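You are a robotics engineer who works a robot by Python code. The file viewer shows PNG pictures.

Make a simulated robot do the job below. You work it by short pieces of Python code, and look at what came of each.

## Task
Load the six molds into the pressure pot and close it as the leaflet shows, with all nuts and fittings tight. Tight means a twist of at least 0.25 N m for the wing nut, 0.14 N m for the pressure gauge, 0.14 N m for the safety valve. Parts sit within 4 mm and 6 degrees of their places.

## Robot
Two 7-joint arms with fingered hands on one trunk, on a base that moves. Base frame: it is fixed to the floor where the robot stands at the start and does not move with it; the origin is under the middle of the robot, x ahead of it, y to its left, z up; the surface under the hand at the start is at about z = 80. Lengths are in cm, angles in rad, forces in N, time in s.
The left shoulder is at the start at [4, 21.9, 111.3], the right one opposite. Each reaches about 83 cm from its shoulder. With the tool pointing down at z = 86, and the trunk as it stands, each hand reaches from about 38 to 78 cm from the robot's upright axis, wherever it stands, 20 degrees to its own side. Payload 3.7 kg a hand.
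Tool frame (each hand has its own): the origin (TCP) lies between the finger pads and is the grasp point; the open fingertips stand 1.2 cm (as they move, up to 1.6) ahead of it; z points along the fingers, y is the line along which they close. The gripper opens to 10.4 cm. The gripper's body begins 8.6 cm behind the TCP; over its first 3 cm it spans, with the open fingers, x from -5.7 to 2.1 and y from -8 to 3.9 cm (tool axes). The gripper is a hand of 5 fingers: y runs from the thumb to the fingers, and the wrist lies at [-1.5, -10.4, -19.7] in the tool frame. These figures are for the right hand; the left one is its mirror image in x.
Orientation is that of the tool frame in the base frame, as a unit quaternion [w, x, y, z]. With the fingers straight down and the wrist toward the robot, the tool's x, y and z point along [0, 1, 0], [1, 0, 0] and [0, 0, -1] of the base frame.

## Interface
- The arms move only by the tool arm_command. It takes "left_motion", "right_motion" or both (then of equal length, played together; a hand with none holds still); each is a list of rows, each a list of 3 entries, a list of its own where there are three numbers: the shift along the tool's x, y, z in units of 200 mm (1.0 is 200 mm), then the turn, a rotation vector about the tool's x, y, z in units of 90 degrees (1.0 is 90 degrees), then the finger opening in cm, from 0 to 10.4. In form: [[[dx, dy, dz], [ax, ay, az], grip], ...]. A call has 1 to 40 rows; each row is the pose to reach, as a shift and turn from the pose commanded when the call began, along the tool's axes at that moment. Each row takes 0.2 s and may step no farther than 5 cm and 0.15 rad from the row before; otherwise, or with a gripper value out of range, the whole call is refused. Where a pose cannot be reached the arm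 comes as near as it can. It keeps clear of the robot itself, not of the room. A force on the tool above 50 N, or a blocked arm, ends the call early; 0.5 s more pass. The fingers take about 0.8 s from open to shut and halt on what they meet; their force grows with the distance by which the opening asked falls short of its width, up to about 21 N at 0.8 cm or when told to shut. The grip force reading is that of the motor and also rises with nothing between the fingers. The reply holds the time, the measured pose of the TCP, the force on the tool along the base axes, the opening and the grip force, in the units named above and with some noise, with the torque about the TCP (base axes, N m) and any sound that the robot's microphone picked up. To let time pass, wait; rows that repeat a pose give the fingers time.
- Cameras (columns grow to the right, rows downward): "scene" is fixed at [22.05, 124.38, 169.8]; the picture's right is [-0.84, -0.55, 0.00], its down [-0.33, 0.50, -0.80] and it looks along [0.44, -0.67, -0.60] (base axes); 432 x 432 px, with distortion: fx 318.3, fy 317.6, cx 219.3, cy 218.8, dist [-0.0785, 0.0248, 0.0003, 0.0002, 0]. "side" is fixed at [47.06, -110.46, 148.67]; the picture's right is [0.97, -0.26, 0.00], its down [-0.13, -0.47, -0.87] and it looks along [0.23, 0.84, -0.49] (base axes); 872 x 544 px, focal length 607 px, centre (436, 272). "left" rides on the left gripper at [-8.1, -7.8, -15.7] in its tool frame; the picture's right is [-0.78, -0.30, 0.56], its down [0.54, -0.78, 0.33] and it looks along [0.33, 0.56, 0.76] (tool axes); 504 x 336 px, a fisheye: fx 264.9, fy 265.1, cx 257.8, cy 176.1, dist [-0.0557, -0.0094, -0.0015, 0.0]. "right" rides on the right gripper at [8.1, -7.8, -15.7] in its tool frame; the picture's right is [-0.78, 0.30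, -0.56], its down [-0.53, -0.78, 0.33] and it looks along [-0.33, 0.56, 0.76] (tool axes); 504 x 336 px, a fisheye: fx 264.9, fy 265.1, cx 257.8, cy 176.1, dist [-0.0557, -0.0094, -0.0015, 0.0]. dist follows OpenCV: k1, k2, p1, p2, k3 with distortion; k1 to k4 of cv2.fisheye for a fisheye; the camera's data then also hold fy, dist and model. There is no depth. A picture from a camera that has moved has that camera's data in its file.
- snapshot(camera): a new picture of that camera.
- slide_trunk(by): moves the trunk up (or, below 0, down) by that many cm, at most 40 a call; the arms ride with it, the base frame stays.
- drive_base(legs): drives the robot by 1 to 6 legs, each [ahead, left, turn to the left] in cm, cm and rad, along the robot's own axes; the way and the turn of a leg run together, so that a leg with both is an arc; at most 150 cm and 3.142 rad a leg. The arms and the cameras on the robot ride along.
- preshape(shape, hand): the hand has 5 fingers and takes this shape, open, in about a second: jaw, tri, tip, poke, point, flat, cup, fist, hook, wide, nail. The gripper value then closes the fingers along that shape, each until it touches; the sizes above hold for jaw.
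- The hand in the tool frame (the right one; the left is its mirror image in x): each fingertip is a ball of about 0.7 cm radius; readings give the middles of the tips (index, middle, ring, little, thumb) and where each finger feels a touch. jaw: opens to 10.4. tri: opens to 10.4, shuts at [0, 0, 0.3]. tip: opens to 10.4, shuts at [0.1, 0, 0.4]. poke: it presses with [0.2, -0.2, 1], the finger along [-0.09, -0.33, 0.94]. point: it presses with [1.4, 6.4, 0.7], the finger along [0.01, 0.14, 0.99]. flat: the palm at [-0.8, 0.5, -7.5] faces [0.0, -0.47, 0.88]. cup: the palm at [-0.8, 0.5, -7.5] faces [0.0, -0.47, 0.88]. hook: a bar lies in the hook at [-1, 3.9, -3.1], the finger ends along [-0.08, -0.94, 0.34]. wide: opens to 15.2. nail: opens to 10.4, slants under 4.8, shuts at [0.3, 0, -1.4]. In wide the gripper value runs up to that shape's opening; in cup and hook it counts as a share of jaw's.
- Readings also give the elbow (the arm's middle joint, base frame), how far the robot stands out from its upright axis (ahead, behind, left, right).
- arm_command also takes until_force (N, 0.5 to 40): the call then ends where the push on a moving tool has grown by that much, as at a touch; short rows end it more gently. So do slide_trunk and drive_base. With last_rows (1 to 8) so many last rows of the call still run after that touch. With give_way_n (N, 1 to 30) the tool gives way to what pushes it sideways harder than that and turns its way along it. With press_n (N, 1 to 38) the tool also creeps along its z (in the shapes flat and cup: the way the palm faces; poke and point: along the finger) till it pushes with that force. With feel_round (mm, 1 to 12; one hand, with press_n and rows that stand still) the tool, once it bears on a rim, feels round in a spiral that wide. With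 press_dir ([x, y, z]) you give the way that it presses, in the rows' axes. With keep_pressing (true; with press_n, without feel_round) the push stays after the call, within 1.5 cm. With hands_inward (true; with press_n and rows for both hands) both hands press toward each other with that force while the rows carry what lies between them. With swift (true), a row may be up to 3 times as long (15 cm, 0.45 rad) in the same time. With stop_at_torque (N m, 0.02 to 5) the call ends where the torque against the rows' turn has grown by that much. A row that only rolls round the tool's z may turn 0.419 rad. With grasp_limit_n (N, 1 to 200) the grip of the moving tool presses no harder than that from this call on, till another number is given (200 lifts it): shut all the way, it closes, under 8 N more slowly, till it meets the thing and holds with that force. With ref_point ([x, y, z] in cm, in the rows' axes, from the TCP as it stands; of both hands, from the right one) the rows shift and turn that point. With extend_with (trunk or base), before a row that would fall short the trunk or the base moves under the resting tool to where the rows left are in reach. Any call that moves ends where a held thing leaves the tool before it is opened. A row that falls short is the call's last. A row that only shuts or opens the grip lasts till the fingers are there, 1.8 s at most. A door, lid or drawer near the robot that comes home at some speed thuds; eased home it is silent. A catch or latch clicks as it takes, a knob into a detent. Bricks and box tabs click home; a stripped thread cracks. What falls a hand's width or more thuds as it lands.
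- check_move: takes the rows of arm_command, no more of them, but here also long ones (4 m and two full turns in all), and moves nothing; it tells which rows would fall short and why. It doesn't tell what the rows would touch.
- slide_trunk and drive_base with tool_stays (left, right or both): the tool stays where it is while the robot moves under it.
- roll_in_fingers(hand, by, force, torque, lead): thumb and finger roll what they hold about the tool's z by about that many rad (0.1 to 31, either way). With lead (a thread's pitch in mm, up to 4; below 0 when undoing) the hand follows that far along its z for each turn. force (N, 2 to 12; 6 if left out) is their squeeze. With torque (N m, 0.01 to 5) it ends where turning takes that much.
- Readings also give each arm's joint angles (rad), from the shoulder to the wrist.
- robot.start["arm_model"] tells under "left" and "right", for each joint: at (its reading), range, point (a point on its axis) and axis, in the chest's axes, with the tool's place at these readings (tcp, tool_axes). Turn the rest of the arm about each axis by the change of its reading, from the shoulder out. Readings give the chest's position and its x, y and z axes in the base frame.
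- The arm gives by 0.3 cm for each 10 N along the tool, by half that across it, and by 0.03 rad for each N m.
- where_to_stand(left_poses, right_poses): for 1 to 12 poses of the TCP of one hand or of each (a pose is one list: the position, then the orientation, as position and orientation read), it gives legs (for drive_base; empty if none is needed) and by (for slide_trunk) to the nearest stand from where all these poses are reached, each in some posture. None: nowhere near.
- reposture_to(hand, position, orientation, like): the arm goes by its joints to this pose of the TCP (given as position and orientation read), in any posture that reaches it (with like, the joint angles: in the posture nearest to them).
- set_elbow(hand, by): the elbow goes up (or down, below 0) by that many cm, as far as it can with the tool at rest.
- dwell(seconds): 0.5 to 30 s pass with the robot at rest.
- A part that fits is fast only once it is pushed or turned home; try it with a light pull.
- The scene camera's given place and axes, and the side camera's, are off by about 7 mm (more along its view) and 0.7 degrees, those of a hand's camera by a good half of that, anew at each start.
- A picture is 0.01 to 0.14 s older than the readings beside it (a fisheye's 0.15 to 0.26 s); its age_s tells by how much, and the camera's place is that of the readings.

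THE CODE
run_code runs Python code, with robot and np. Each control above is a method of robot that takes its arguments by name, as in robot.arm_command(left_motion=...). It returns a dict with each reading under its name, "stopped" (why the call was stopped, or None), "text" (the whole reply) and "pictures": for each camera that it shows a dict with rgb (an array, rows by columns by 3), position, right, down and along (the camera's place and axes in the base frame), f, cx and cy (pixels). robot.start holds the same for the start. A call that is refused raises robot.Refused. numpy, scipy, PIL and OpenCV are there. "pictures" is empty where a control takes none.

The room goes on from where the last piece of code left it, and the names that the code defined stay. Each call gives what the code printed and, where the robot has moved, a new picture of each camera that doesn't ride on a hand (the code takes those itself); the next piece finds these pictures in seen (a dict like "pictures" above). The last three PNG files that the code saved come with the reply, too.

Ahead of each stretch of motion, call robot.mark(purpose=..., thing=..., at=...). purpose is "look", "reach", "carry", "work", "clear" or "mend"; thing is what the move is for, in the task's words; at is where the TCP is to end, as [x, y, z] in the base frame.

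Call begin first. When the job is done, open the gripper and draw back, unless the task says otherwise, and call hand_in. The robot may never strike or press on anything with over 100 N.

Request:
begin()

```text
The code runs in /workdir/runs/start0.
clock: 0.0
left_position: [44.57, 19.14, 115.62]
left_orientation: [0.001, 0.707, 0.707, -0.002]
left_contact_force: [-0.3, -0.4, 0.3]
left_wrist_torque: [-0.01, -0.01, -0.01]
left_grip_width: 10.38
left_gripper_force: 0.1
left_shape: jaw
left_fingertips: [[-0.58, 5.8, 0.26], [1.1, 5.87, 0.46], [2.76, 5.92, -0.06], [4.25, 5.72, -1.87], [0.01, -5.85, 0.15]]
left_joint angles: [1.752, 0.756, -0.916, 1.913, 1.344, -1.974, 1.002]
left_elbow: [27.54, 42.43, 116.53]
right_position: [44.84, -20.23, 120.15]
right_orientation: [0.0, 0.708, 0.707, 0.0]
right_contact_force: [-1.0, 0.1, -0.2]
right_wrist_torque: [-0.01, 0.02, 0.01]
right_grip_width: 10.35
right_gripper_force: 0.0
right_shape: jaw
right_fingertips: [[0.64, 5.81, 0.26], [-1.1, 5.9, 0.43], [-2.89, 5.88, -0.01], [-4.31, 5.67, -1.95], [0.06, -5.81, 0.22]]
right_joint angles: [1.871, 0.726, -0.93, 1.775, -1.763, 2.009, -2.218]
right_elbow: [27.13, -41.65, 119.78]
trunk travel left (down, up): [-35.0, 12.1]
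robot x, y, heading: [0.34, 0.34, 0.003]
stands out: [52.5, 37.4, 50.2, 49.6]
chest position: [0.16, -0.01, 111.17]
chest axes: [[1.0, 0.0, -0.0019], [0.0, 1.0, 0.0], [0.0019, 0.0, 1.0]]
at 0 s; pictures: scene, side
```

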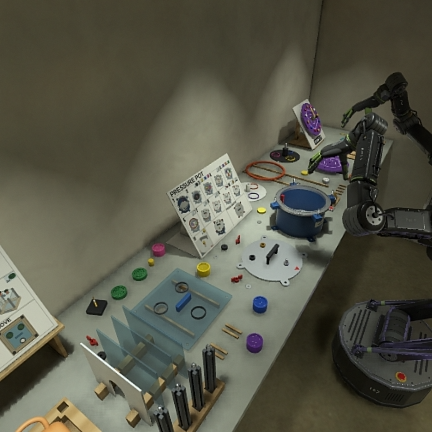

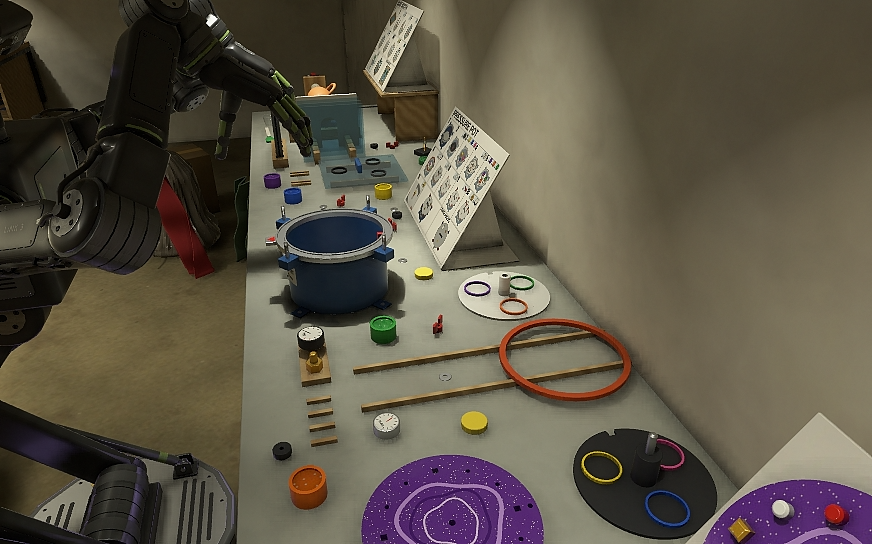

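```python
from PIL import Image
import cv2, os, json
print(robot.start.keys())
print(robot.start['text'] if 'text' in robot.start else '')
P={}
for c in ['scene','side','left','right']:
    r=robot.snapshot(camera=c)
    p=r['pictures'][c]
    P[c]=p
    print(c,{k:v for k,v in p.items() if k!='rgb'})
    Image.fromarray(p['rgb']).save(f'{c}0.png')
print(os.getcwd())
print(robot.start['arm_model'])
def up(im,box,s,name):
    x0,y0,x1,y1=box
    a=cv2.resize(im[y0:y1,x0:x1],None,fx=s,fy=s,interpolation=cv2.INTER_CUBIC)
    Image.fromarray(a).save(name)
up(P['scene']['rgb'],(0,0,432,432),3,'a.png')
up(P['left']['rgb'],(0,0,504,336),3,'b.png')
up(P['right']['rgb'],(0,0,504,336),3,'c.png')
```

```text
dict_keys(['stopped', 'text', 'clock', 'left_position', 'left_orientation', 'left_contact_force', 'left_wrist_torque', 'left_grip_width', 'left_gripper_force', 'left_shape', 'left_fingertips', 'left_joint angles', 'left_elbow', 'right_position', 'right_orientation', 'right_contact_force', 'right_wrist_torque', 'right_grip_width', 'right_gripper_force', 'right_shape', 'right_fingertips', 'right_joint angles', 'right_elbow', 'trunk travel left (down, up)', 'robot x, y, heading', 'stands out', 'chest position', 'chest axes', 'pictures', 'arm_model'])
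clock: 0.0
left_position: [44.57, 19.14, 115.62]
left_orientation: [0.001, 0.707, 0.707, -0.002]
left_contact_force: [-0.3, -0.4, 0.3]
left_wrist_torque: [-0.01, -0.01, -0.01]
left_grip_width: 10.38
left_gripper_force: 0.1
left_shape: jaw
left_fingertips: [[-0.58, 5.8, 0.26], [1.1, 5.87, 0.46], [2.76, 5.92, -0.06], [4.25, 5.72, -1.87], [0.01, -5.85, 0.15]]
left_joint angles: [1.752, 0.756, -0.916, 1.913, 1.344, -1.974, 1.002]
left_elbow: [27.54, 42.43, 116.53]
right_position: [44.84, -20.23, 120.15]
right_orientation: [0.0, 0.708, 0.707, 0.0]
right_contact_force: [-1.0, 0.1, -0.2]
right_wrist_torque: [-0.01, 0.02, 0.01]
right_grip_width: 10.35
right_gripper_force: 0.0
right_shape: jaw
right_fingertips: [[0.64, 5.81, 0.26], [-1.1, 5.9, 0.43], [-2.89, 5.88, -0.01], [-4.31, 5.67, -1.95], [0.06, -5.81, 0.22]]
right_joint angles: [1.871, 0.726, -0.93, 1.775, -1.763, 2.009, -2.218]
right_elbow: [27.13, -41.65, 119.78]
trunk travel left (down, up): [-35.0, 12.1]
robot x, y, heading: [0.34, 0.34, 0.003]
stands out: [52.5, 37.4, 50.2, 49.6]
chest position: [0.16, -0.01, 111.17]
chest axes: [[1.0, 0.0, -0.0019], [0.0, 1.0, 0.0], [0.0019, 0.0, 1.0]]
scene {'position': array([ 22.05, 124.38, 169.8 ]), 'right': array([-0.8384, -0.545 ,  0.    ]), 'down': array([-0.3265,  0.5023, -0.8007]), 'along': array([ 0.4364, -0.6713, -0.5991]), 'f': 318.3, 'cx': 219.3, 'cy': 218.8, 'fy': 317.6, 'dist': array([-0.0785,  0.0248,  0.0003,  0.0002,  0.    ]), 'model': 'radial', 'age_s': 0.071}
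side {'position': array([  47.06, -110.46,  148.67]), 'right': array([ 0.9652, -0.2616,  0.    ]), 'down': array([-0.1287, -0.4749, -0.8706]), 'along': array([ 0.2277,  0.8403, -0.492 ]), 'f': 607.2, 'cx': 436.0, 'cy': 272.0, 'age_s': 0.091}
left {'position': array([ 36.73,  11.33, 131.31]), 'right': array([-0.2975, -0.7777, -0.5537]), 'down': array([-0.778 ,  0.5337, -0.3315]), 'along': array([ 0.5533,  0.3322, -0.7639]), 'f': 264.9, 'cx': 257.8, 'cy': 176.1, 'fy': 265.1, 'dist': array([-0.0557, -0.0094, -0.0015,  0.    ]), 'model': 'fisheye', 'age_s': 0.193}
right {'position': array([ 37.  , -11.98, 135.85]), 'right': array([ 0.2962, -0.776 ,  0.5569]), 'down': array([-0.7773, -0.5347, -0.3316]), 'along': array([ 0.5551, -0.3346, -0.7615]), 'f': 264.9, 'cx': 257.8, 'cy': 176.1, 'fy': 265.1, 'dist': array([-0.0557, -0.0094, -0.0015,  0.    ]), 'model': 'fisheye', 'age_s': 0.214}
/workdir/runs/start0
{'left': {'at': [1.75231, 0.75555, -0.91682, 1.9134, 1.3446, -1.97362, 1.00217], 'range': [[-1.15192, 2.96706], [-0.40143, 2.56563], [-2.56563, 2.56563], [0.03491, 2.51327], [-2.86234, 2.86234], [-2.00713, 2.00713], [-3.00197, 3.00197]], 'point': [[3.79, 15.06, 0.07], [3.79, 21.91, 0.07], [10.6, 28.44, 1.33], [27.34, 42.51, 5.67], [30.47, 36.16, 12.13], [33.64, 20.74, 24.32], [36.96, 20.73, 19.93]], 'axis': [[0.0, -1.0, 0.0], [-0.1823, 0.0, 0.9832], [-0.7157, -0.6857, -0.1327], [0.5549, -0.4428, -0.7043], [-0.1591, 0.7745, -0.6123], [-0.6713, -0.5396, -0.5081], [-0.6036, 0.0002, 0.7973]], 'slides': [False, False, False, False, False, False, False], 'tcp': [44.12, 19.23, 4.62], 'tool_axes': [[-0.0009, 1.0, -0.0009], [1.0, 0.0009, 0.0022], [0.0022, -0.0009, -1.0]]}, 'right': {'at': [1.87064, 0.72553, -0.93113, 1.77465, -1.76226, 2.00905, -2.21849], 'range': [[-1.15192, 2.96706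], [-0.40143, 2.56563], [-2.56563, 2.56563], [0.03491, 2.51327], [-2.86234, 2.86234], [-2.00713, 2.00713], [-3.00197, 3.00197]], 'point': [[3.79, -15.06, 0.07], [3.79, -21.91, 0.07], [10.59, -28.23, 2.18], [27.11, -41.76, 8.57], [30.33, -36.05, 15.56], [33.9, -21.67, 28.87], [37.22, -21.68, 24.48]], 'axis': [[0.0, -1.0, 0.0], [0.2971, 0.0, -0.9548], [0.7144, -0.6635, 0.2223], [-0.6166, -0.4466, 0.6483], [0.1794, 0.7221, 0.6681], [-0.6352, 0.6036, -0.4819], [0.6041, -0.0004, -0.7969]], 'slides': [False, False, False, False, False, False, False], 'tcp': [44.4, -20.18, 9.17], 'tool_axes': [[0.0005, 1.0, -0.0002], [1.0, -0.0005, 0.0029], [0.0029, -0.0002, -1.0]]}}
at 0 s; pictures: a.png, b.png, c.png
```

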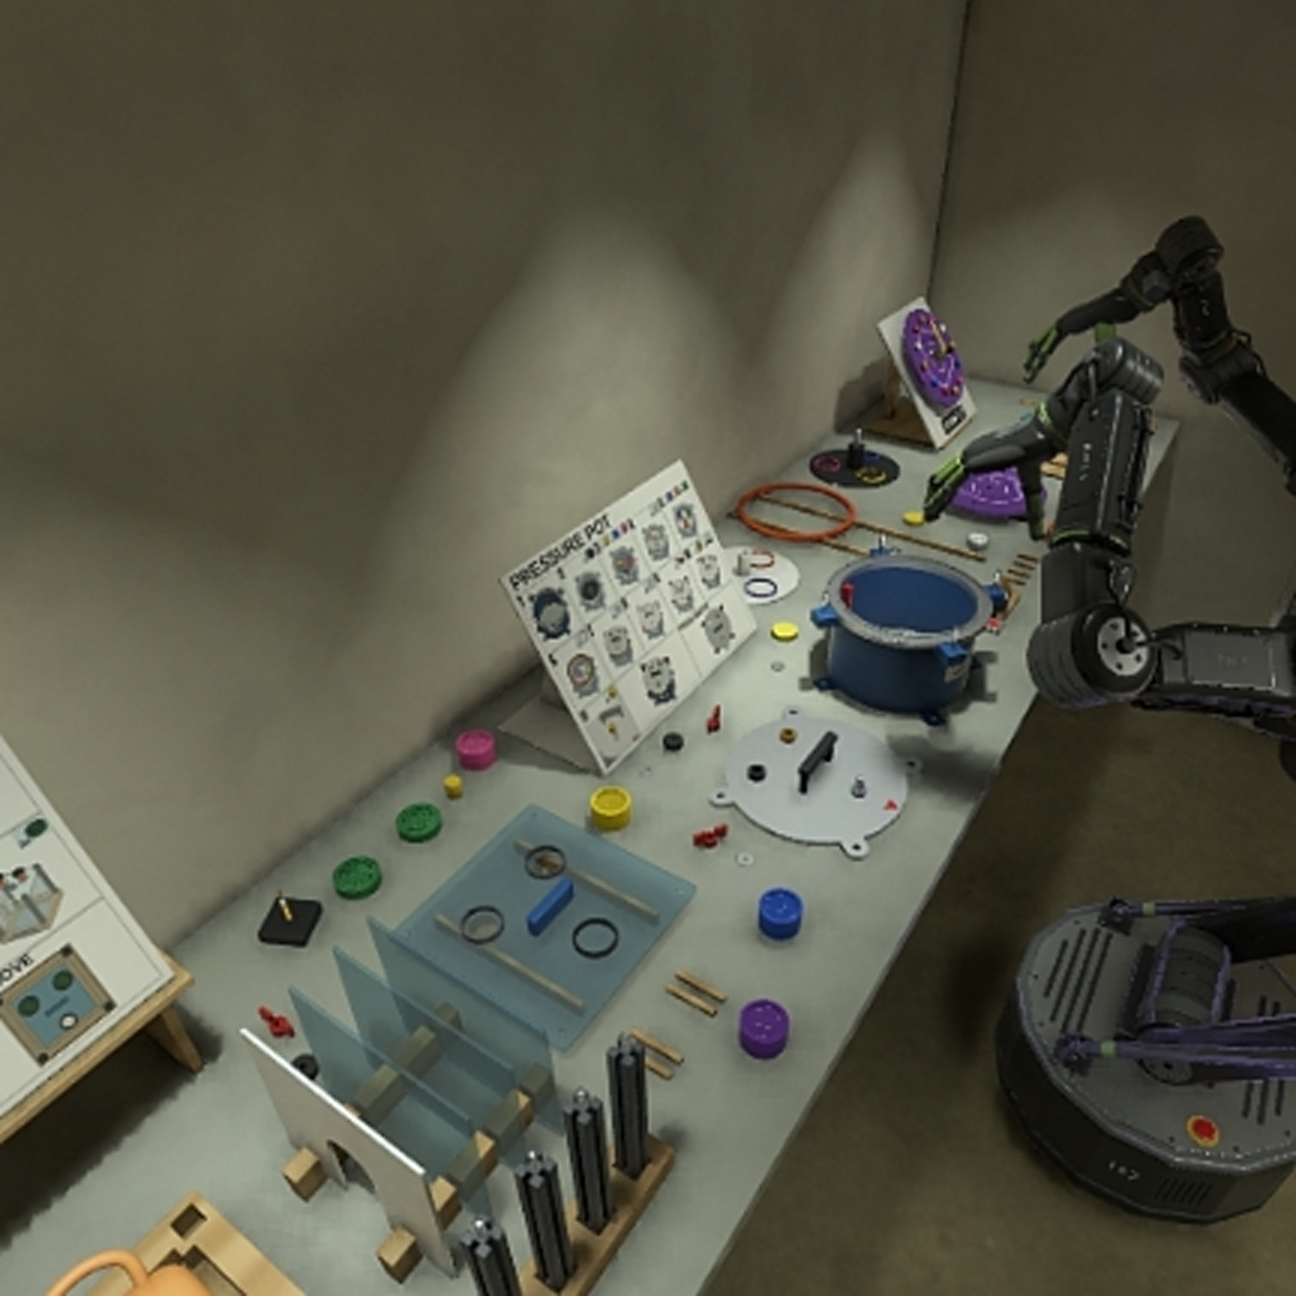

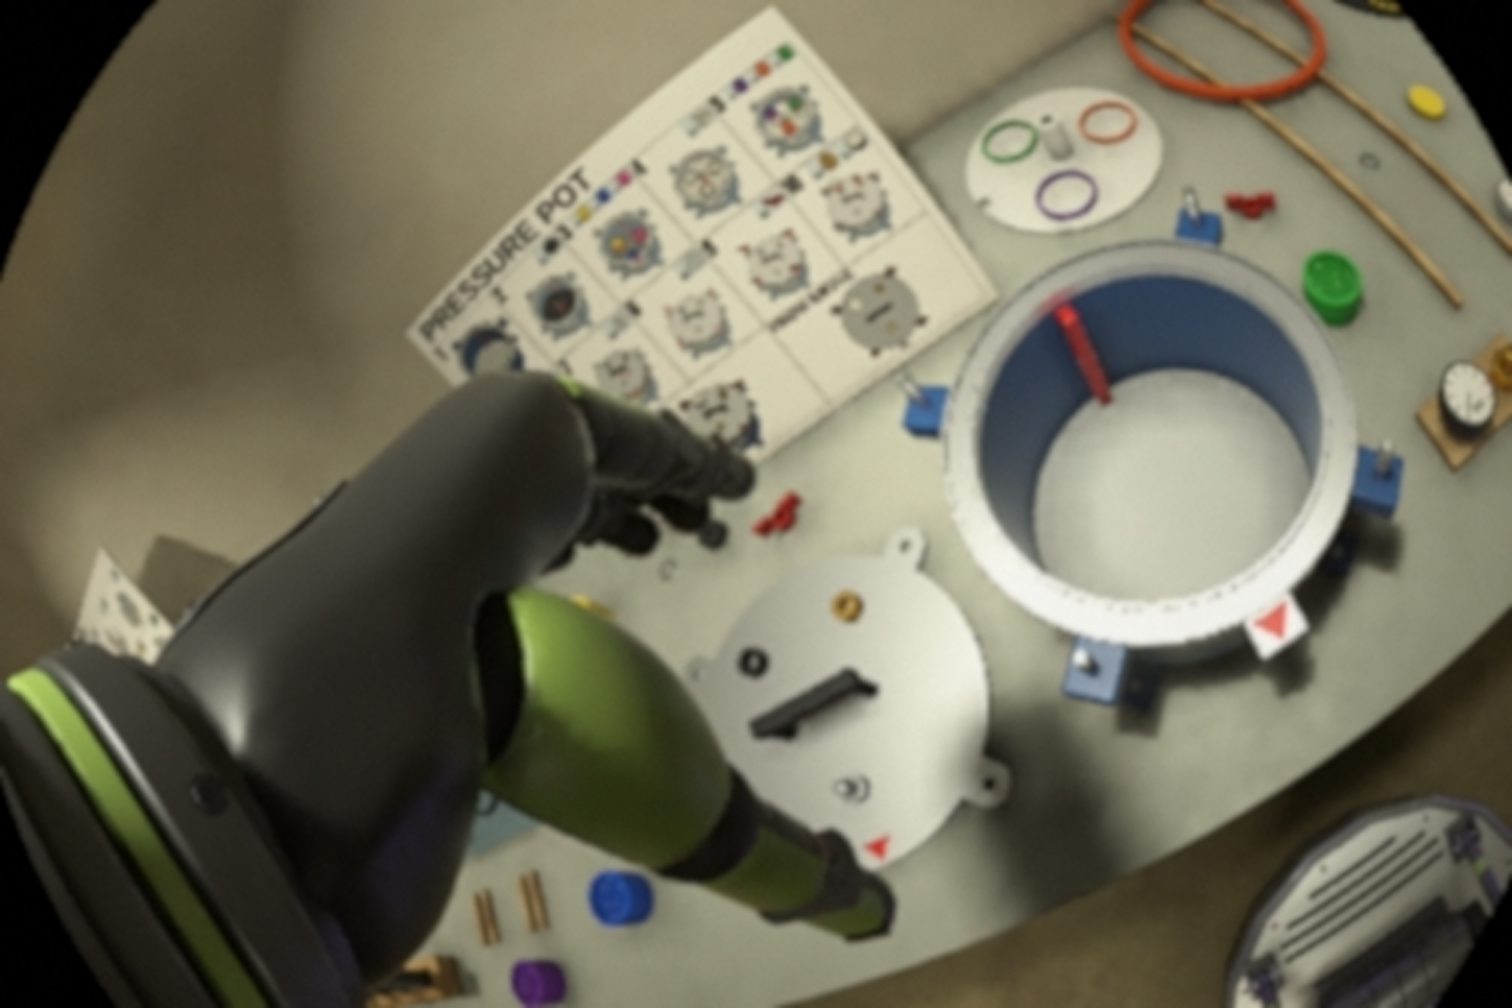

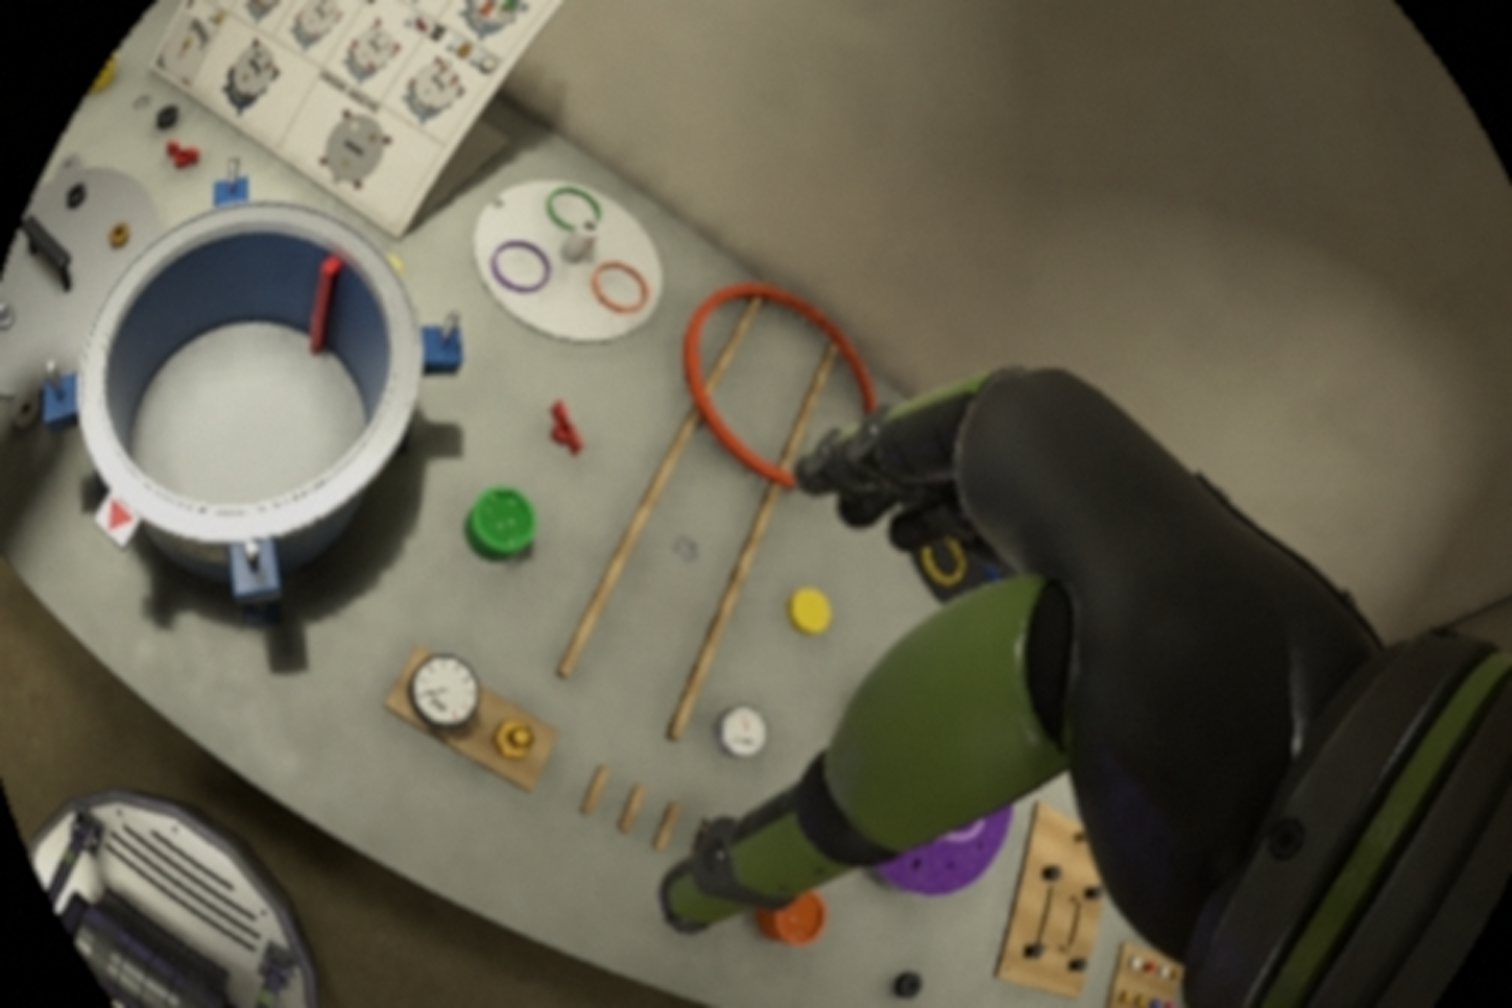

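```python
import time
from scipy.spatial.transform import Rotation as Rot
from scipy.optimize import least_squares
def snap(c,n=1):
    acc=None
    for i in range(n):
        r=robot.snapshot(camera=c); p=r['pictures'][c]
        a=p['rgb'].astype(np.float32)
        acc=a if acc is None else acc+a
    p=dict(p); p['rgb']=np.clip(acc/n+0.5,0,255).astype(np.uint8); p['f32']=acc/n; p['read']={k:v for k,v in r.items() if k!='pictures'}; p['name']=c
    return p
def camR(p):
    R=np.array([p['right'],p['down'],p['along']],float)
    u,s,vt=np.linalg.svd(R); return u@vt
def proj(p,X):
    X=np.asarray(X,float); sh=X.shape[:-1]
    Xc=(X.reshape(-1,3)-np.array(p['position']))@camR(p).T
    fx=p['f']; fy=p.get('fy',fx)
    m=p.get('model',None)
    if m=='fisheye':
        r=np.hypot(Xc[:,0],Xc[:,1]); th=np.arctan2(r,Xc[:,2]); k=p['dist']
        td=th*(1+k[0]*th**2+k[1]*th**4+k[2]*th**6+k[3]*th**8)
        s=td/np.maximum(r,1e-9); x=Xc[:,0]*s; y=Xc[:,1]*s
    else:
        x=Xc[:,0]/Xc[:,2]; y=Xc[:,1]/Xc[:,2]
        if m=='radial':
            k1,k2,p1,p2,k3=p['dist']; r2=x*x+y*y
            g=1+k1*r2+k2*r2**2+k3*r2**3
            x,y=x*g+2*p1*x*y+p2*(r2+2*x*x), y*g+p1*(r2+2*y*y)+2*p2*x*y
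    return np.stack([fx*x+p['cx'],fy*y+p['cy']],-1).reshape(*sh,2)
def ray(p,uv):
    uv=np.asarray(uv,float); sh=uv.shape[:-1]; uv=uv.reshape(-1,2)
    fx=p['f']; fy=p.get('fy',fx)
    x=(uv[:,0]-p['cx'])/fx; y=(uv[:,1]-p['cy'])/fy
    m=p.get('model',None)
    if m=='fisheye':
        td=np.hypot(x,y); th=td.copy(); k=p['dist']
        for i in range(30):
            th=td/(1+k[0]*th**2+k[1]*th**4+k[2]*th**6+k[3]*th**8)
        s=np.sin(th)/np.maximum(td,1e-9); d=np.stack([x*s,y*s,np.cos(th)],-1)
    else:
        if m=='radial':
            k1,k2,p1,p2,k3=p['dist']; x0,y0=x.copy(),y.copy()
            for i in range(30):
                r2=x*x+y*y; g=1+k1*r2+k2*r2**2+k3*r2**3
                x,y=(x0-(2*p1*x*y+p2*(r2+2*x*x)))/g,(y0-(p1*(r2+2*y*y)+2*p2*x*y))/g
        d=np.stack([x,y,np.ones_like(x)],-1); d/=np.linalg.norm(d,axis=1,keepdims=True)
    return (d@camR(p)).reshape(*sh,3)
def onz(p,uv,z):
    d=ray(p,uv); o=np.array(p['position']); t=(z-o[2])/d[...,2]
    return o+d*t[...,None]
def tri(obs):
    A=np.zeros((3,3)); b=np.zeros(3)
    for p,uv in obs:
        d=ray(p,uv); M=np.eye(3)-np.outer(d,d); A+=M; b+=M@np.array(p['position'])
    X=np.linalg.solve(A,b)
    return X,[np.round(proj(p,X)-np.array(uv),1) for p,uv in obs]
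def warp(p,G,interp=cv2.INTER_CUBIC):
    uv=proj(p,G).astype(np.float32)
    im=p.get('f32',p['rgb'].astype(np.float32))
    return cv2.remap(im,uv[...,0],uv[...,1],interp,borderMode=cv2.BORDER_CONSTANT)
def save(a,name):
    Image.fromarray(np.clip(a,0,255).astype(np.uint8)).save(name)
def crop(p,box,s,name=None,grid=0,gain=1.0):
    x0,y0,x1,y1=box
    im=p.get('f32',p['rgb'].astype(np.float32))
    a=cv2.resize(im[y0:y1,x0:x1],None,fx=s,fy=s,interpolation=cv2.INTER_CUBIC)*gain
    a=np.ascontiguousarray(np.clip(a,0,255).astype(np.uint8))
    if grid:
        for x in range((x0//grid+1)*grid,x1,grid):
            X=int((x-x0+0.5)*s); cv2.line(a,(X,0),(X,8),(255,255,0),1); cv2.putText(a,str(x),(X-12,20),0,0.4,(255,255,0),1)
        for y in range((y0//grid+1)*grid,y1,grid):
            Y=int((y-y0+0.5)*s); cv2.line(a,(0,Y),(8,Y),(255,255,0),1); cv2.putText(a,str(y),(10,Y+4),0,0.4,(255,255,0),1)
    if name: save(a,name)
    return a
t=time.time()
P0={c:snap(c,12) for c in ['scene','side','left','right']}
print(time.time()-t, P0['right']['read']['clock'])
crop(P0['scene'],(155,140,265,265),10,'a.png',10)
crop(P0['side'],(390,95,530,280),7,'b.png',10)
crop(P0['left'],(125,0,345,175),6,'c.png',10)
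```

```text
Traceback (most recent call last):
  File "code2", line 79, in <module>
    print(time.time()-t, P0['right']['read']['clock'])
                         ~~~~~~~~~~~~~~~~~~~^^^^^^^^^
KeyError: 'clock'
at 0 s; pictures: none, as the robot has not moved
```

```python
print(time.time()-t, P0['right']['read'])
crop(P0['scene'],(155,140,265,265),10,'a.png',10)
crop(P0['side'],(390,95,530,280),7,'b.png',10)
crop(P0['left'],(125,0,345,175),6,'c.png',10)
```

```text
40.38129496574402 {'stopped': None, 'text': 'taken', 'taken': ''}
at 0 s; pictures: a.png, b.png, c.png
```

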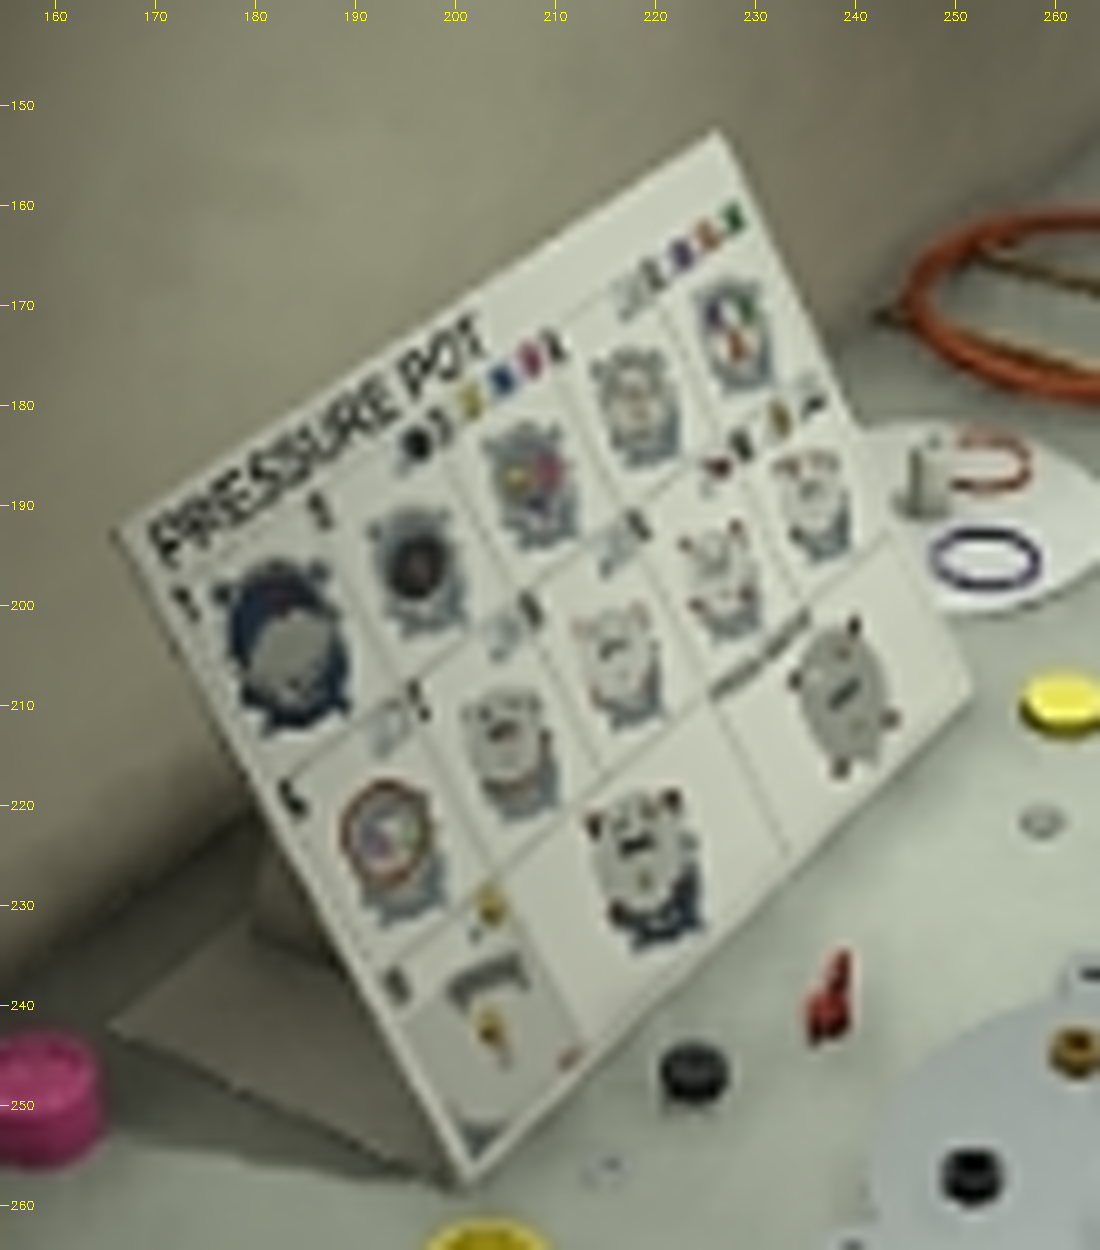

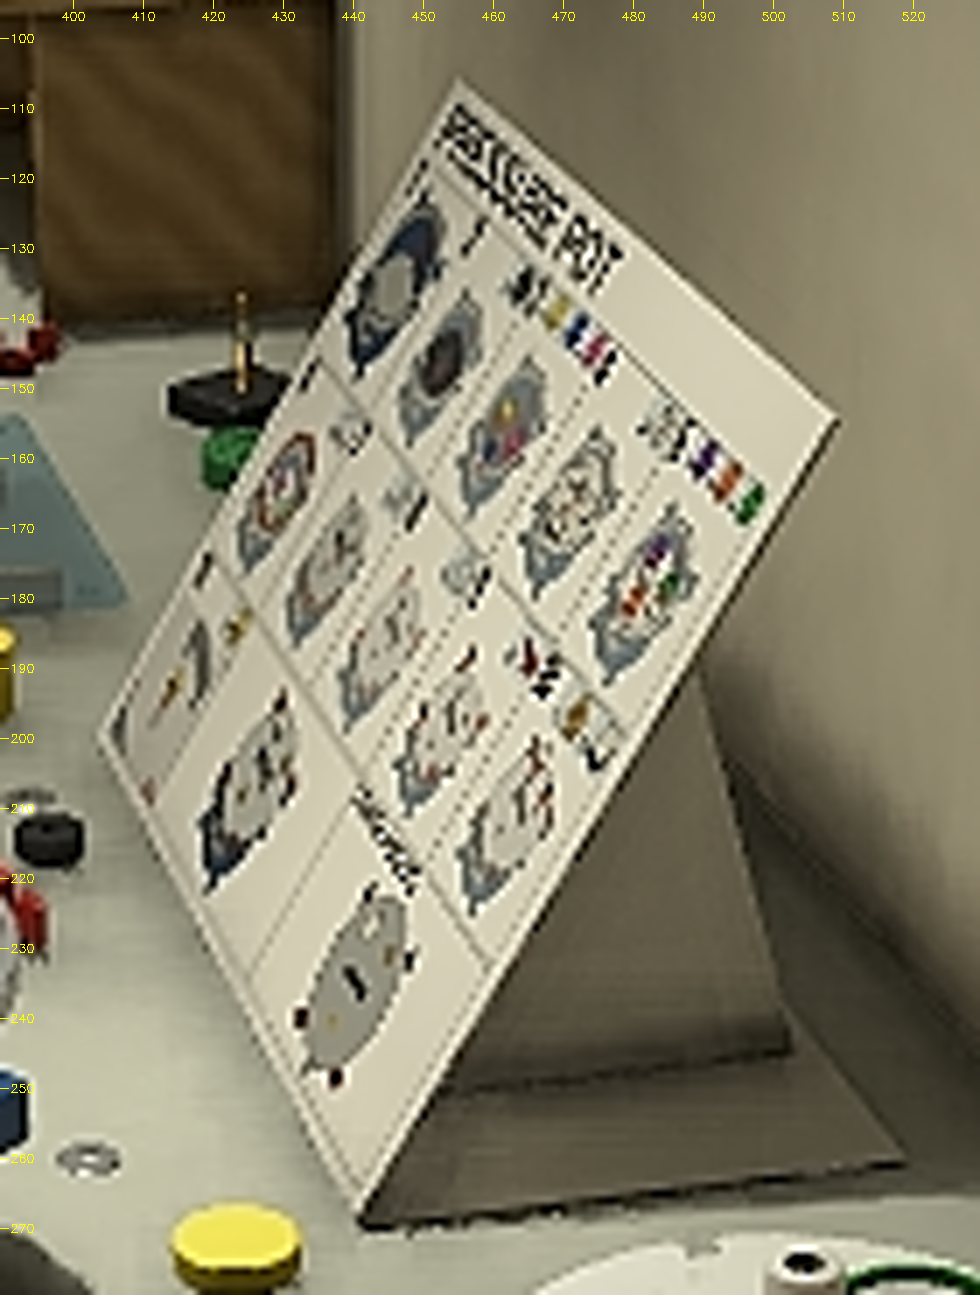

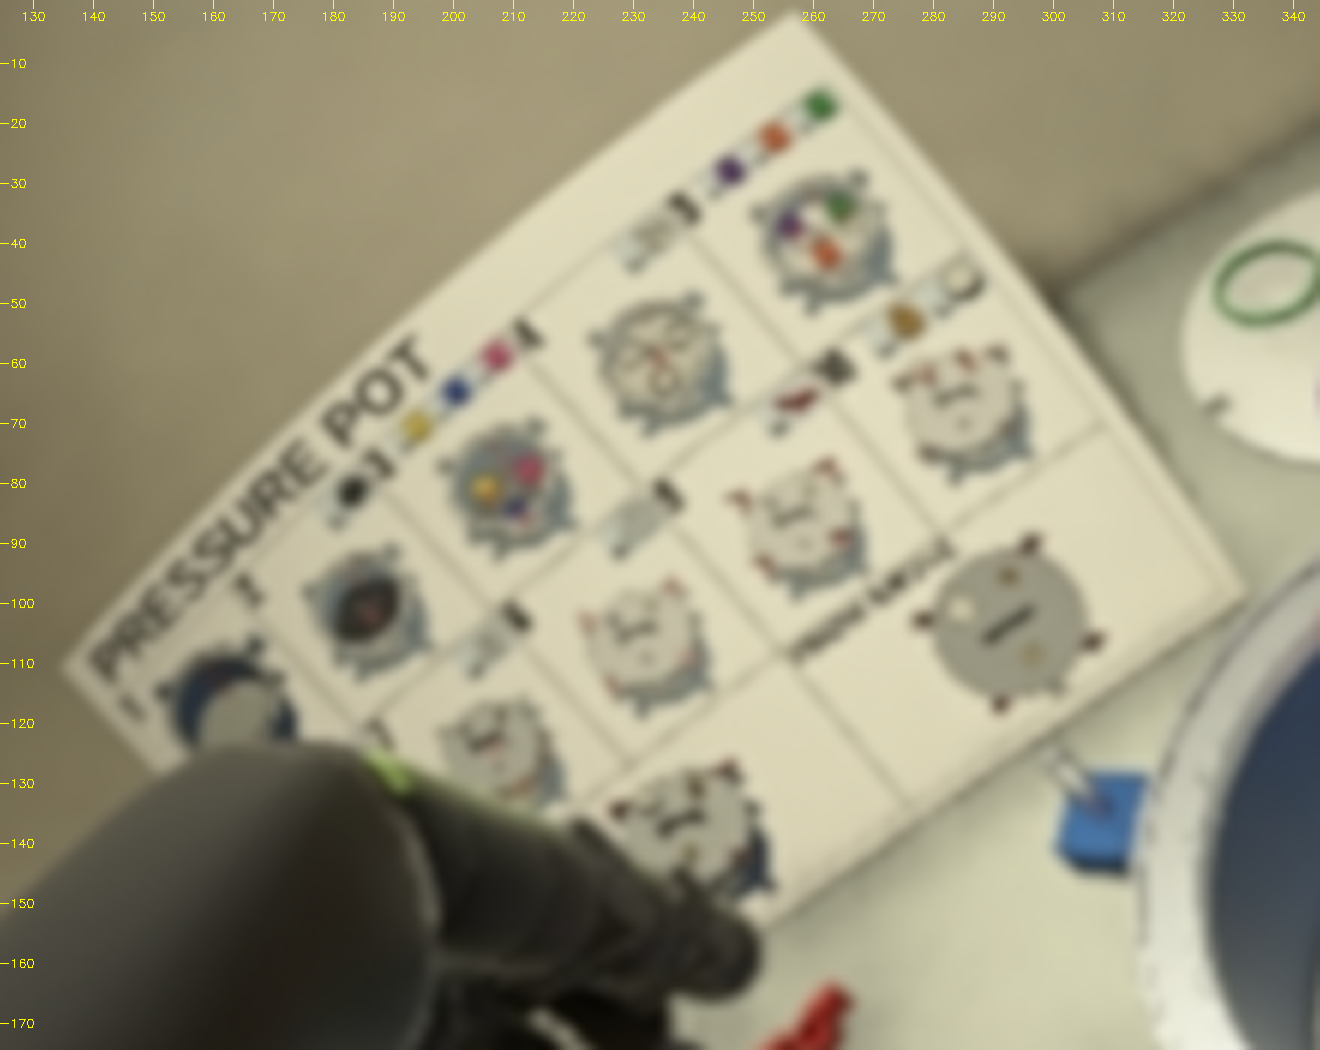

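```python
def ortho(p,xr,yr,z,s,name=None,grid=10,gain=1.0):
    # picture: up = +x, left = +y
    xs=np.arange(xr[1],xr[0],-1/s); ys=np.arange(yr[1],yr[0],-1/s)
    G=np.stack(list(np.meshgrid(xs,ys,indexing='ij'))+[np.full((len(xs),len(ys)),float(z))],-1)
    a=np.ascontiguousarray(np.clip(warp(p,G)*gain,0,255).astype(np.uint8))
    if grid:
        for x in np.arange(np.ceil(xr[0]/grid)*grid,xr[1],grid):
            Y=int(round((xr[1]-x)*s)); cv2.line(a,(0,Y),(10,Y),(255,255,0),1); cv2.putText(a,'%g'%x,(12,Y+4),0,0.45,(255,255,0),1)
            for y in np.arange(np.ceil(yr[0]/grid)*grid,yr[1],grid):
                X=int(round((yr[1]-y)*s)); cv2.drawMarker(a,(X,Y),(0,255,255),cv2.MARKER_CROSS,5,1)
        for y in np.arange(np.ceil(yr[0]/grid)*grid,yr[1],grid):
            X=int(round((yr[1]-y)*s)); cv2.line(a,(X,0),(X,10),(255,255,0),1); cv2.putText(a,'%g'%y,(X-10,24),0,0.45,(255,255,0),1)
    if name: save(a,name)
    return a
ortho(P0['scene'],(25,105),(-20,100),80,12,'a.png')
ortho(P0['side'],(25,105),(-80,40),80,12,'b.png')
ortho(P0['right'],(25,105),(-80,40),80,12,'c.png')
```

```text
at 0 s; pictures: a.png, b.png, c.png
```

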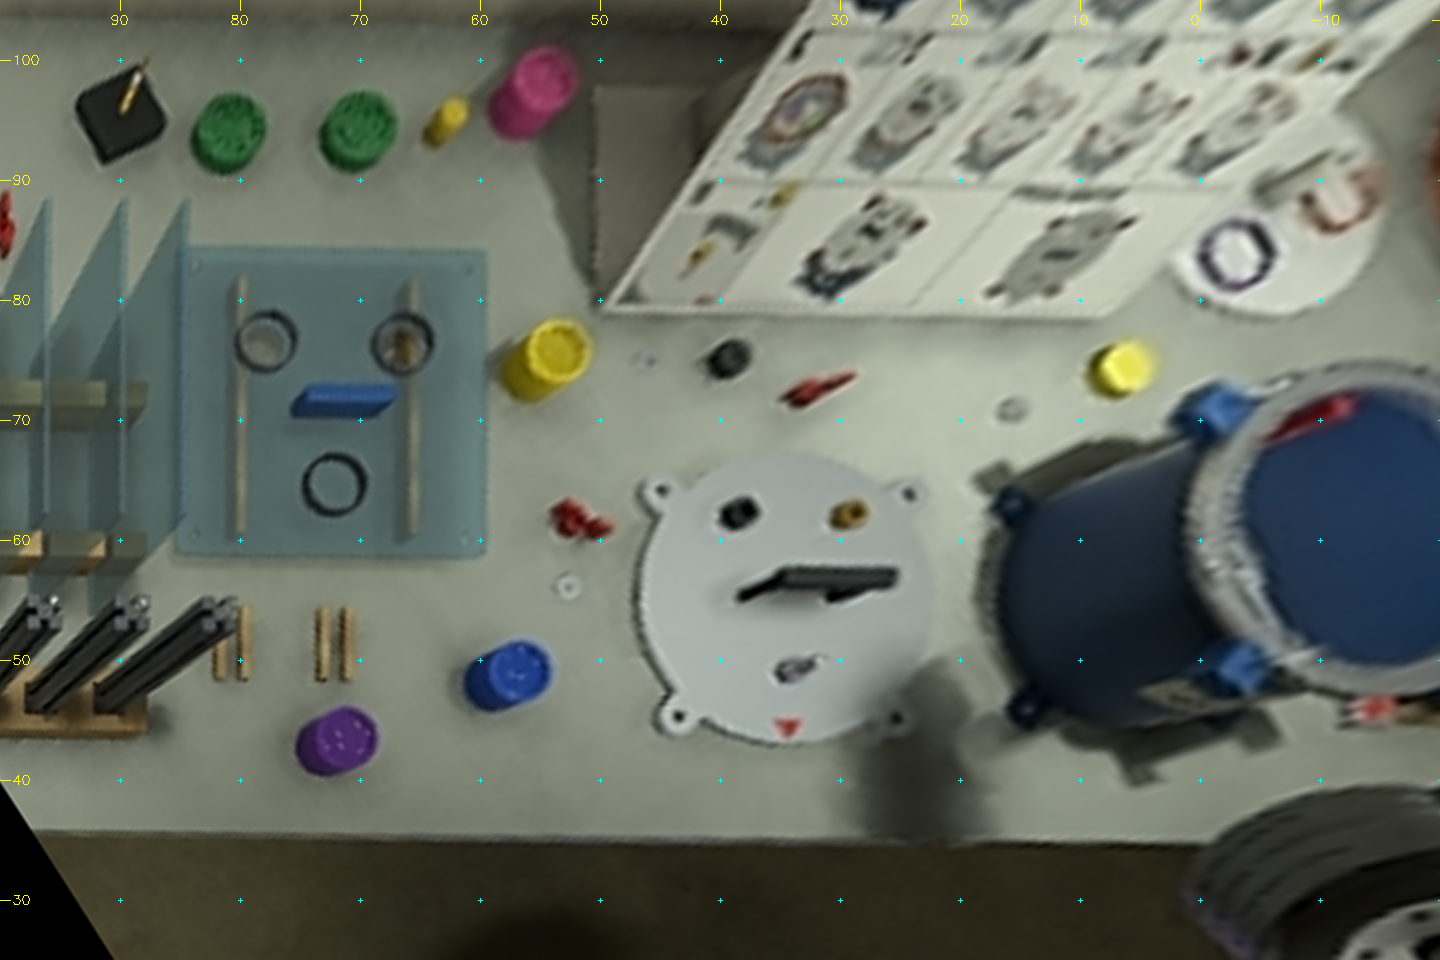

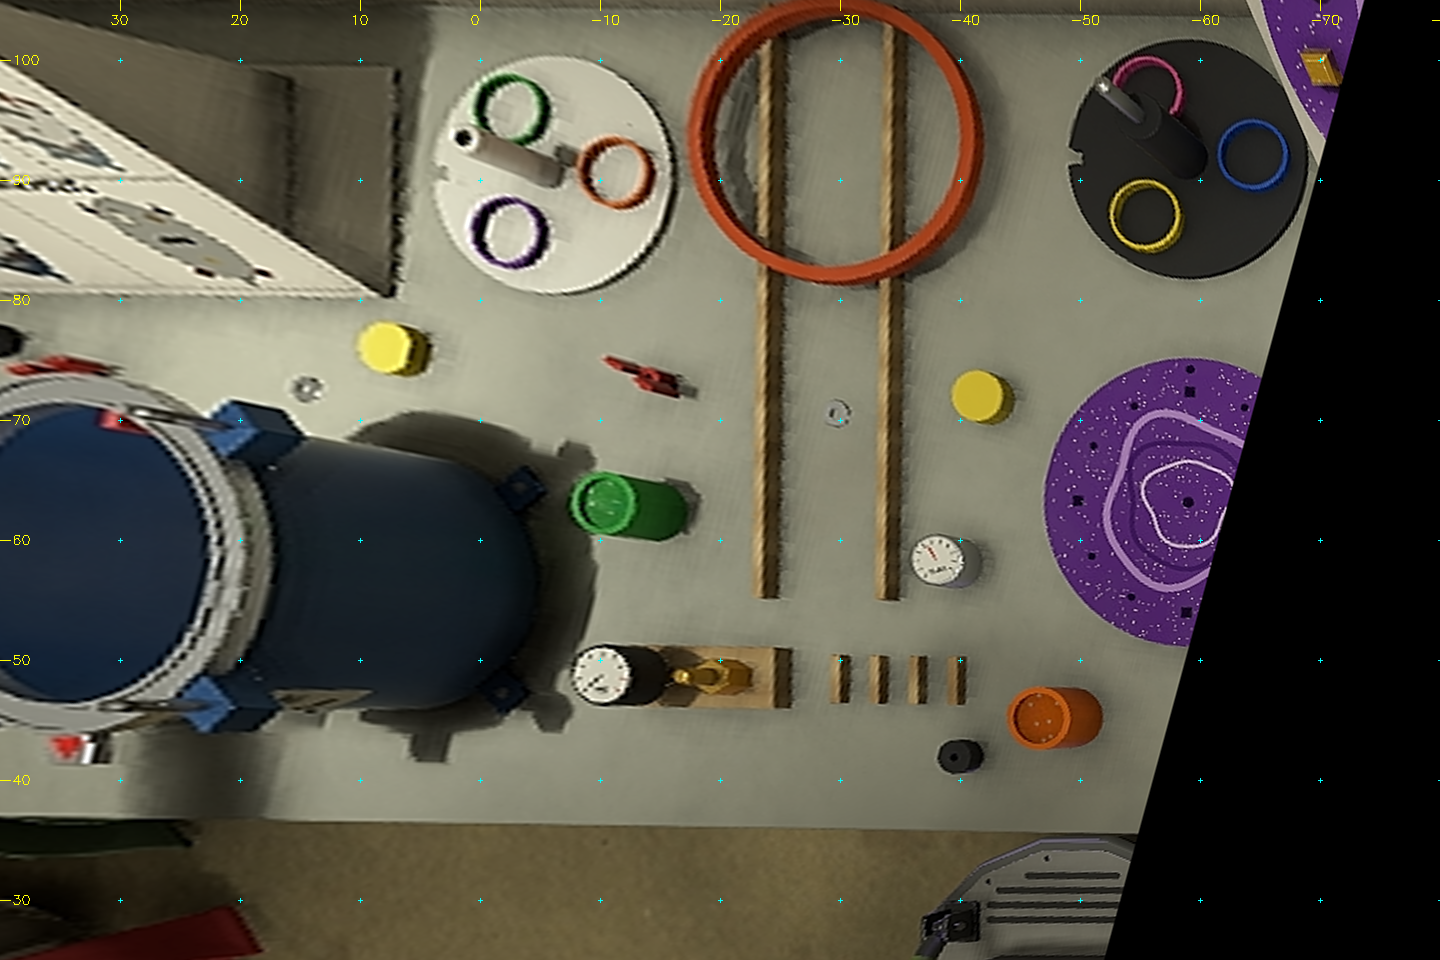

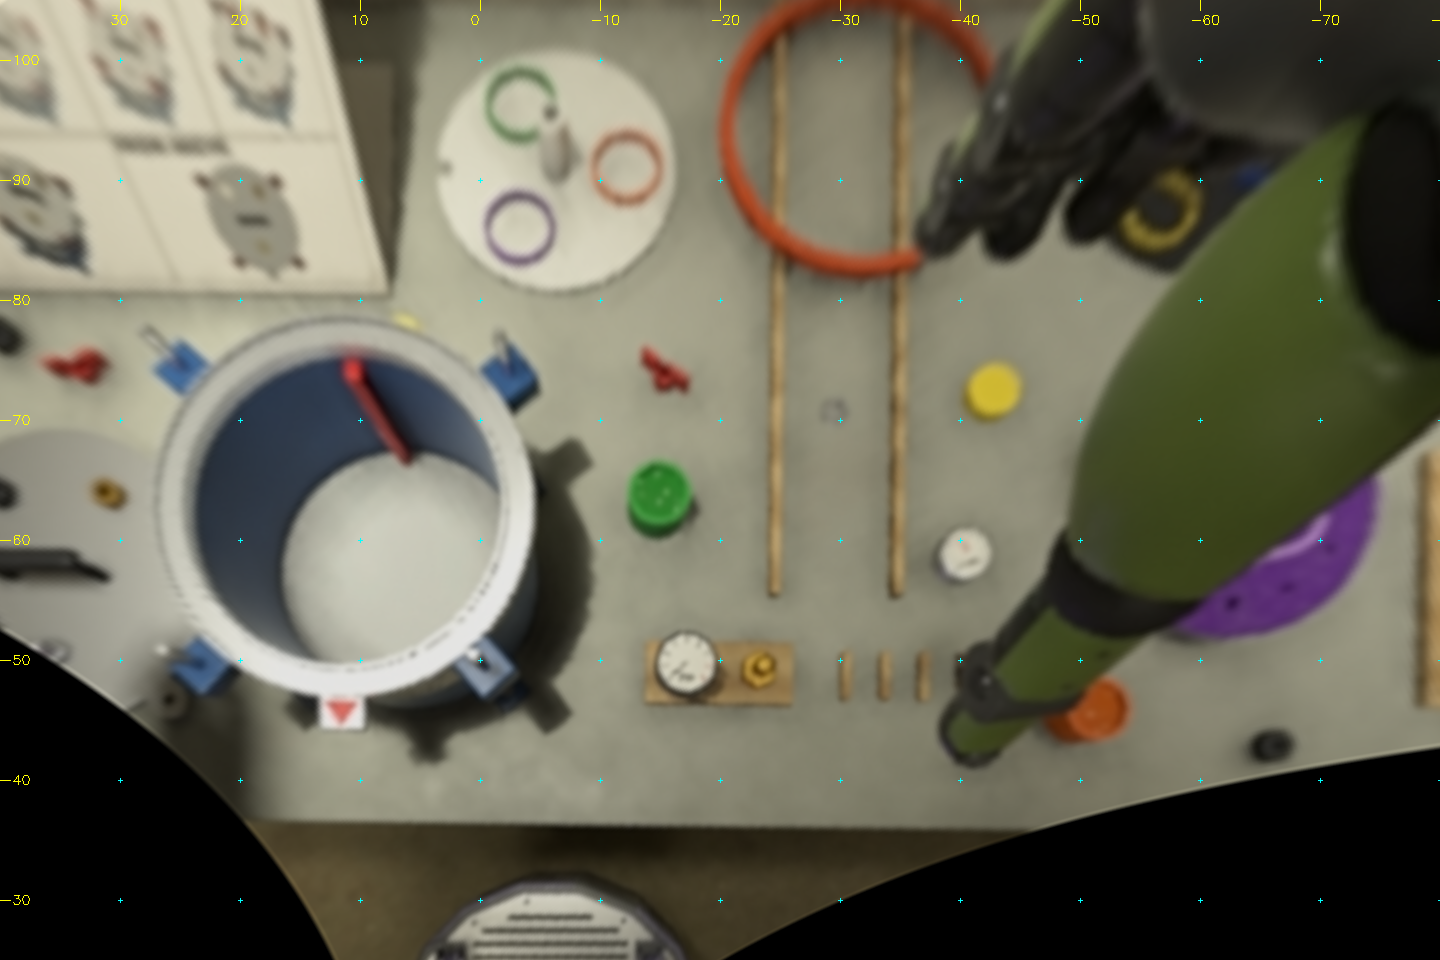

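```python
def q2R(q): return Rot.from_quat([q[1],q[2],q[3],q[0]]).as_matrix()
def R2q(R):
    q=Rot.from_matrix(R).as_quat(); return [float(q[3]),float(q[0]),float(q[1]),float(q[2])]
AM=robot.start['arm_model']
def fk(h,q,full=False):
    m=AM[h]; R=np.eye(3); t=np.zeros(3); pts=[]; axs=[]
    for i in range(7):
        p=np.array(m['point'][i]); a=np.array(m['axis'][i]); a=a/np.linalg.norm(a)
        pts.append(R@p+t); axs.append(R@a)
        Ri=Rot.from_rotvec(a*(q[i]-m['at'][i])).as_matrix()
        t=t+R@(p-Ri@p); R=R@Ri
    T=R@np.array(m['tcp'])+t; Rt=R@np.array(m['tool_axes']).T
    if full: return T,Rt,np.array(pts),np.array(axs)
    return T,Rt
for h in ['left','right']:
    T,Rt=fk(h,robot.start[h+'_joint angles']); print(T+np.array(robot.start['chest position']),robot.start[h+'_position'])
S,D,L0,R0=P0['scene'],P0['side'],P0['left'],P0['right']
LC={}
LC['TL']=tri([(S,(166,192.5)),(D,(455,106)),(L0,(135,110.5))])
LC['TR']=tri([(S,(226,152)),(D,(509,154)),(L0,(256.5,1))])
LC['BL']=tri([(S,(201,257)),(D,(403,200.5))])
LC['BR']=tri([(S,(251.5,208.5)),(D,(441,269)),(L0,(332,98))])
for k,v in LC.items(): print(k,v)
RD=np.array([[0,1,0],[1,0,0],[0,0,-1]],float).T
def Rz(a): return Rot.from_euler('z',a,degrees=True).as_matrix()
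for h,pos,yaw in [('right',[92,-59,85],0),('right',[92,-59,85],45),('right',[92,-59,85],70),('left',[96,57,83],0),('left',[86,100,82],0),('right',[91,-6,84],45)]:
    r=robot.where_to_stand(**{h+'_poses':[pos+R2q(Rz(yaw)@RD)]})
    print(h,pos,yaw,r['text'])
crop(S,(230,100,432,432),4,'a.png',20,gain=1.8)
crop(D,(0,0,300,544),2,'b.png',50,gain=2.0)
```

```text
[ 44.29185502  19.2543947  115.8061924 ] [44.57, 19.14, 115.62]
[ 44.55761813 -20.20781054 120.39098331] [44.84, -20.23, 120.15]
TL (array([ 95.52962946,  49.17980836, 106.2974125 ]), [array([-1. , -2.4]), array([-0.6,  0.8]), array([1.2, 2.1])])
TR (array([ 94.93421162,   6.84556658, 106.48250839]), [array([-0.4, -1.6]), array([-0.6,  0.8]), array([0.9, 2. ])])
BL (array([80.09496222, 49.40477367, 80.02490219]), [array([-0.9, -0.8]), array([-1.3,  1. ])])
BR (array([79.87085148,  7.22694315, 80.14076812]), [array([-1.2, -1.7]), array([-1.2,  1.1]), array([1. , 2.4])])
right [92, -59, 85] 0 legs: [[30.0, -30.0, 0.0]]
by: 0.0
right [92, -59, 85] 45 legs: [[37.5, -30.0, 0.0]]
by: 0.0
right [92, -59, 85] 70 legs: [[37.5, -45.0, 0.0]]
by: 0.0
left [96, 57, 83] 0 legs: [[30.0, 30.0, 0.0], [0.0, 0.0, -0.262]]
by: 0.0
left [86, 100, 82] 0 legs: [[37.5, 45.0, 0.0]]
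by: 0.0
right [91, -6, 84] 45 legs: [[30.0, 0.0, 0.0], [0.0, 0.0, 0.262]]
by: 0.0
at 0 s; pictures: scene, side, a.png, b.png
```

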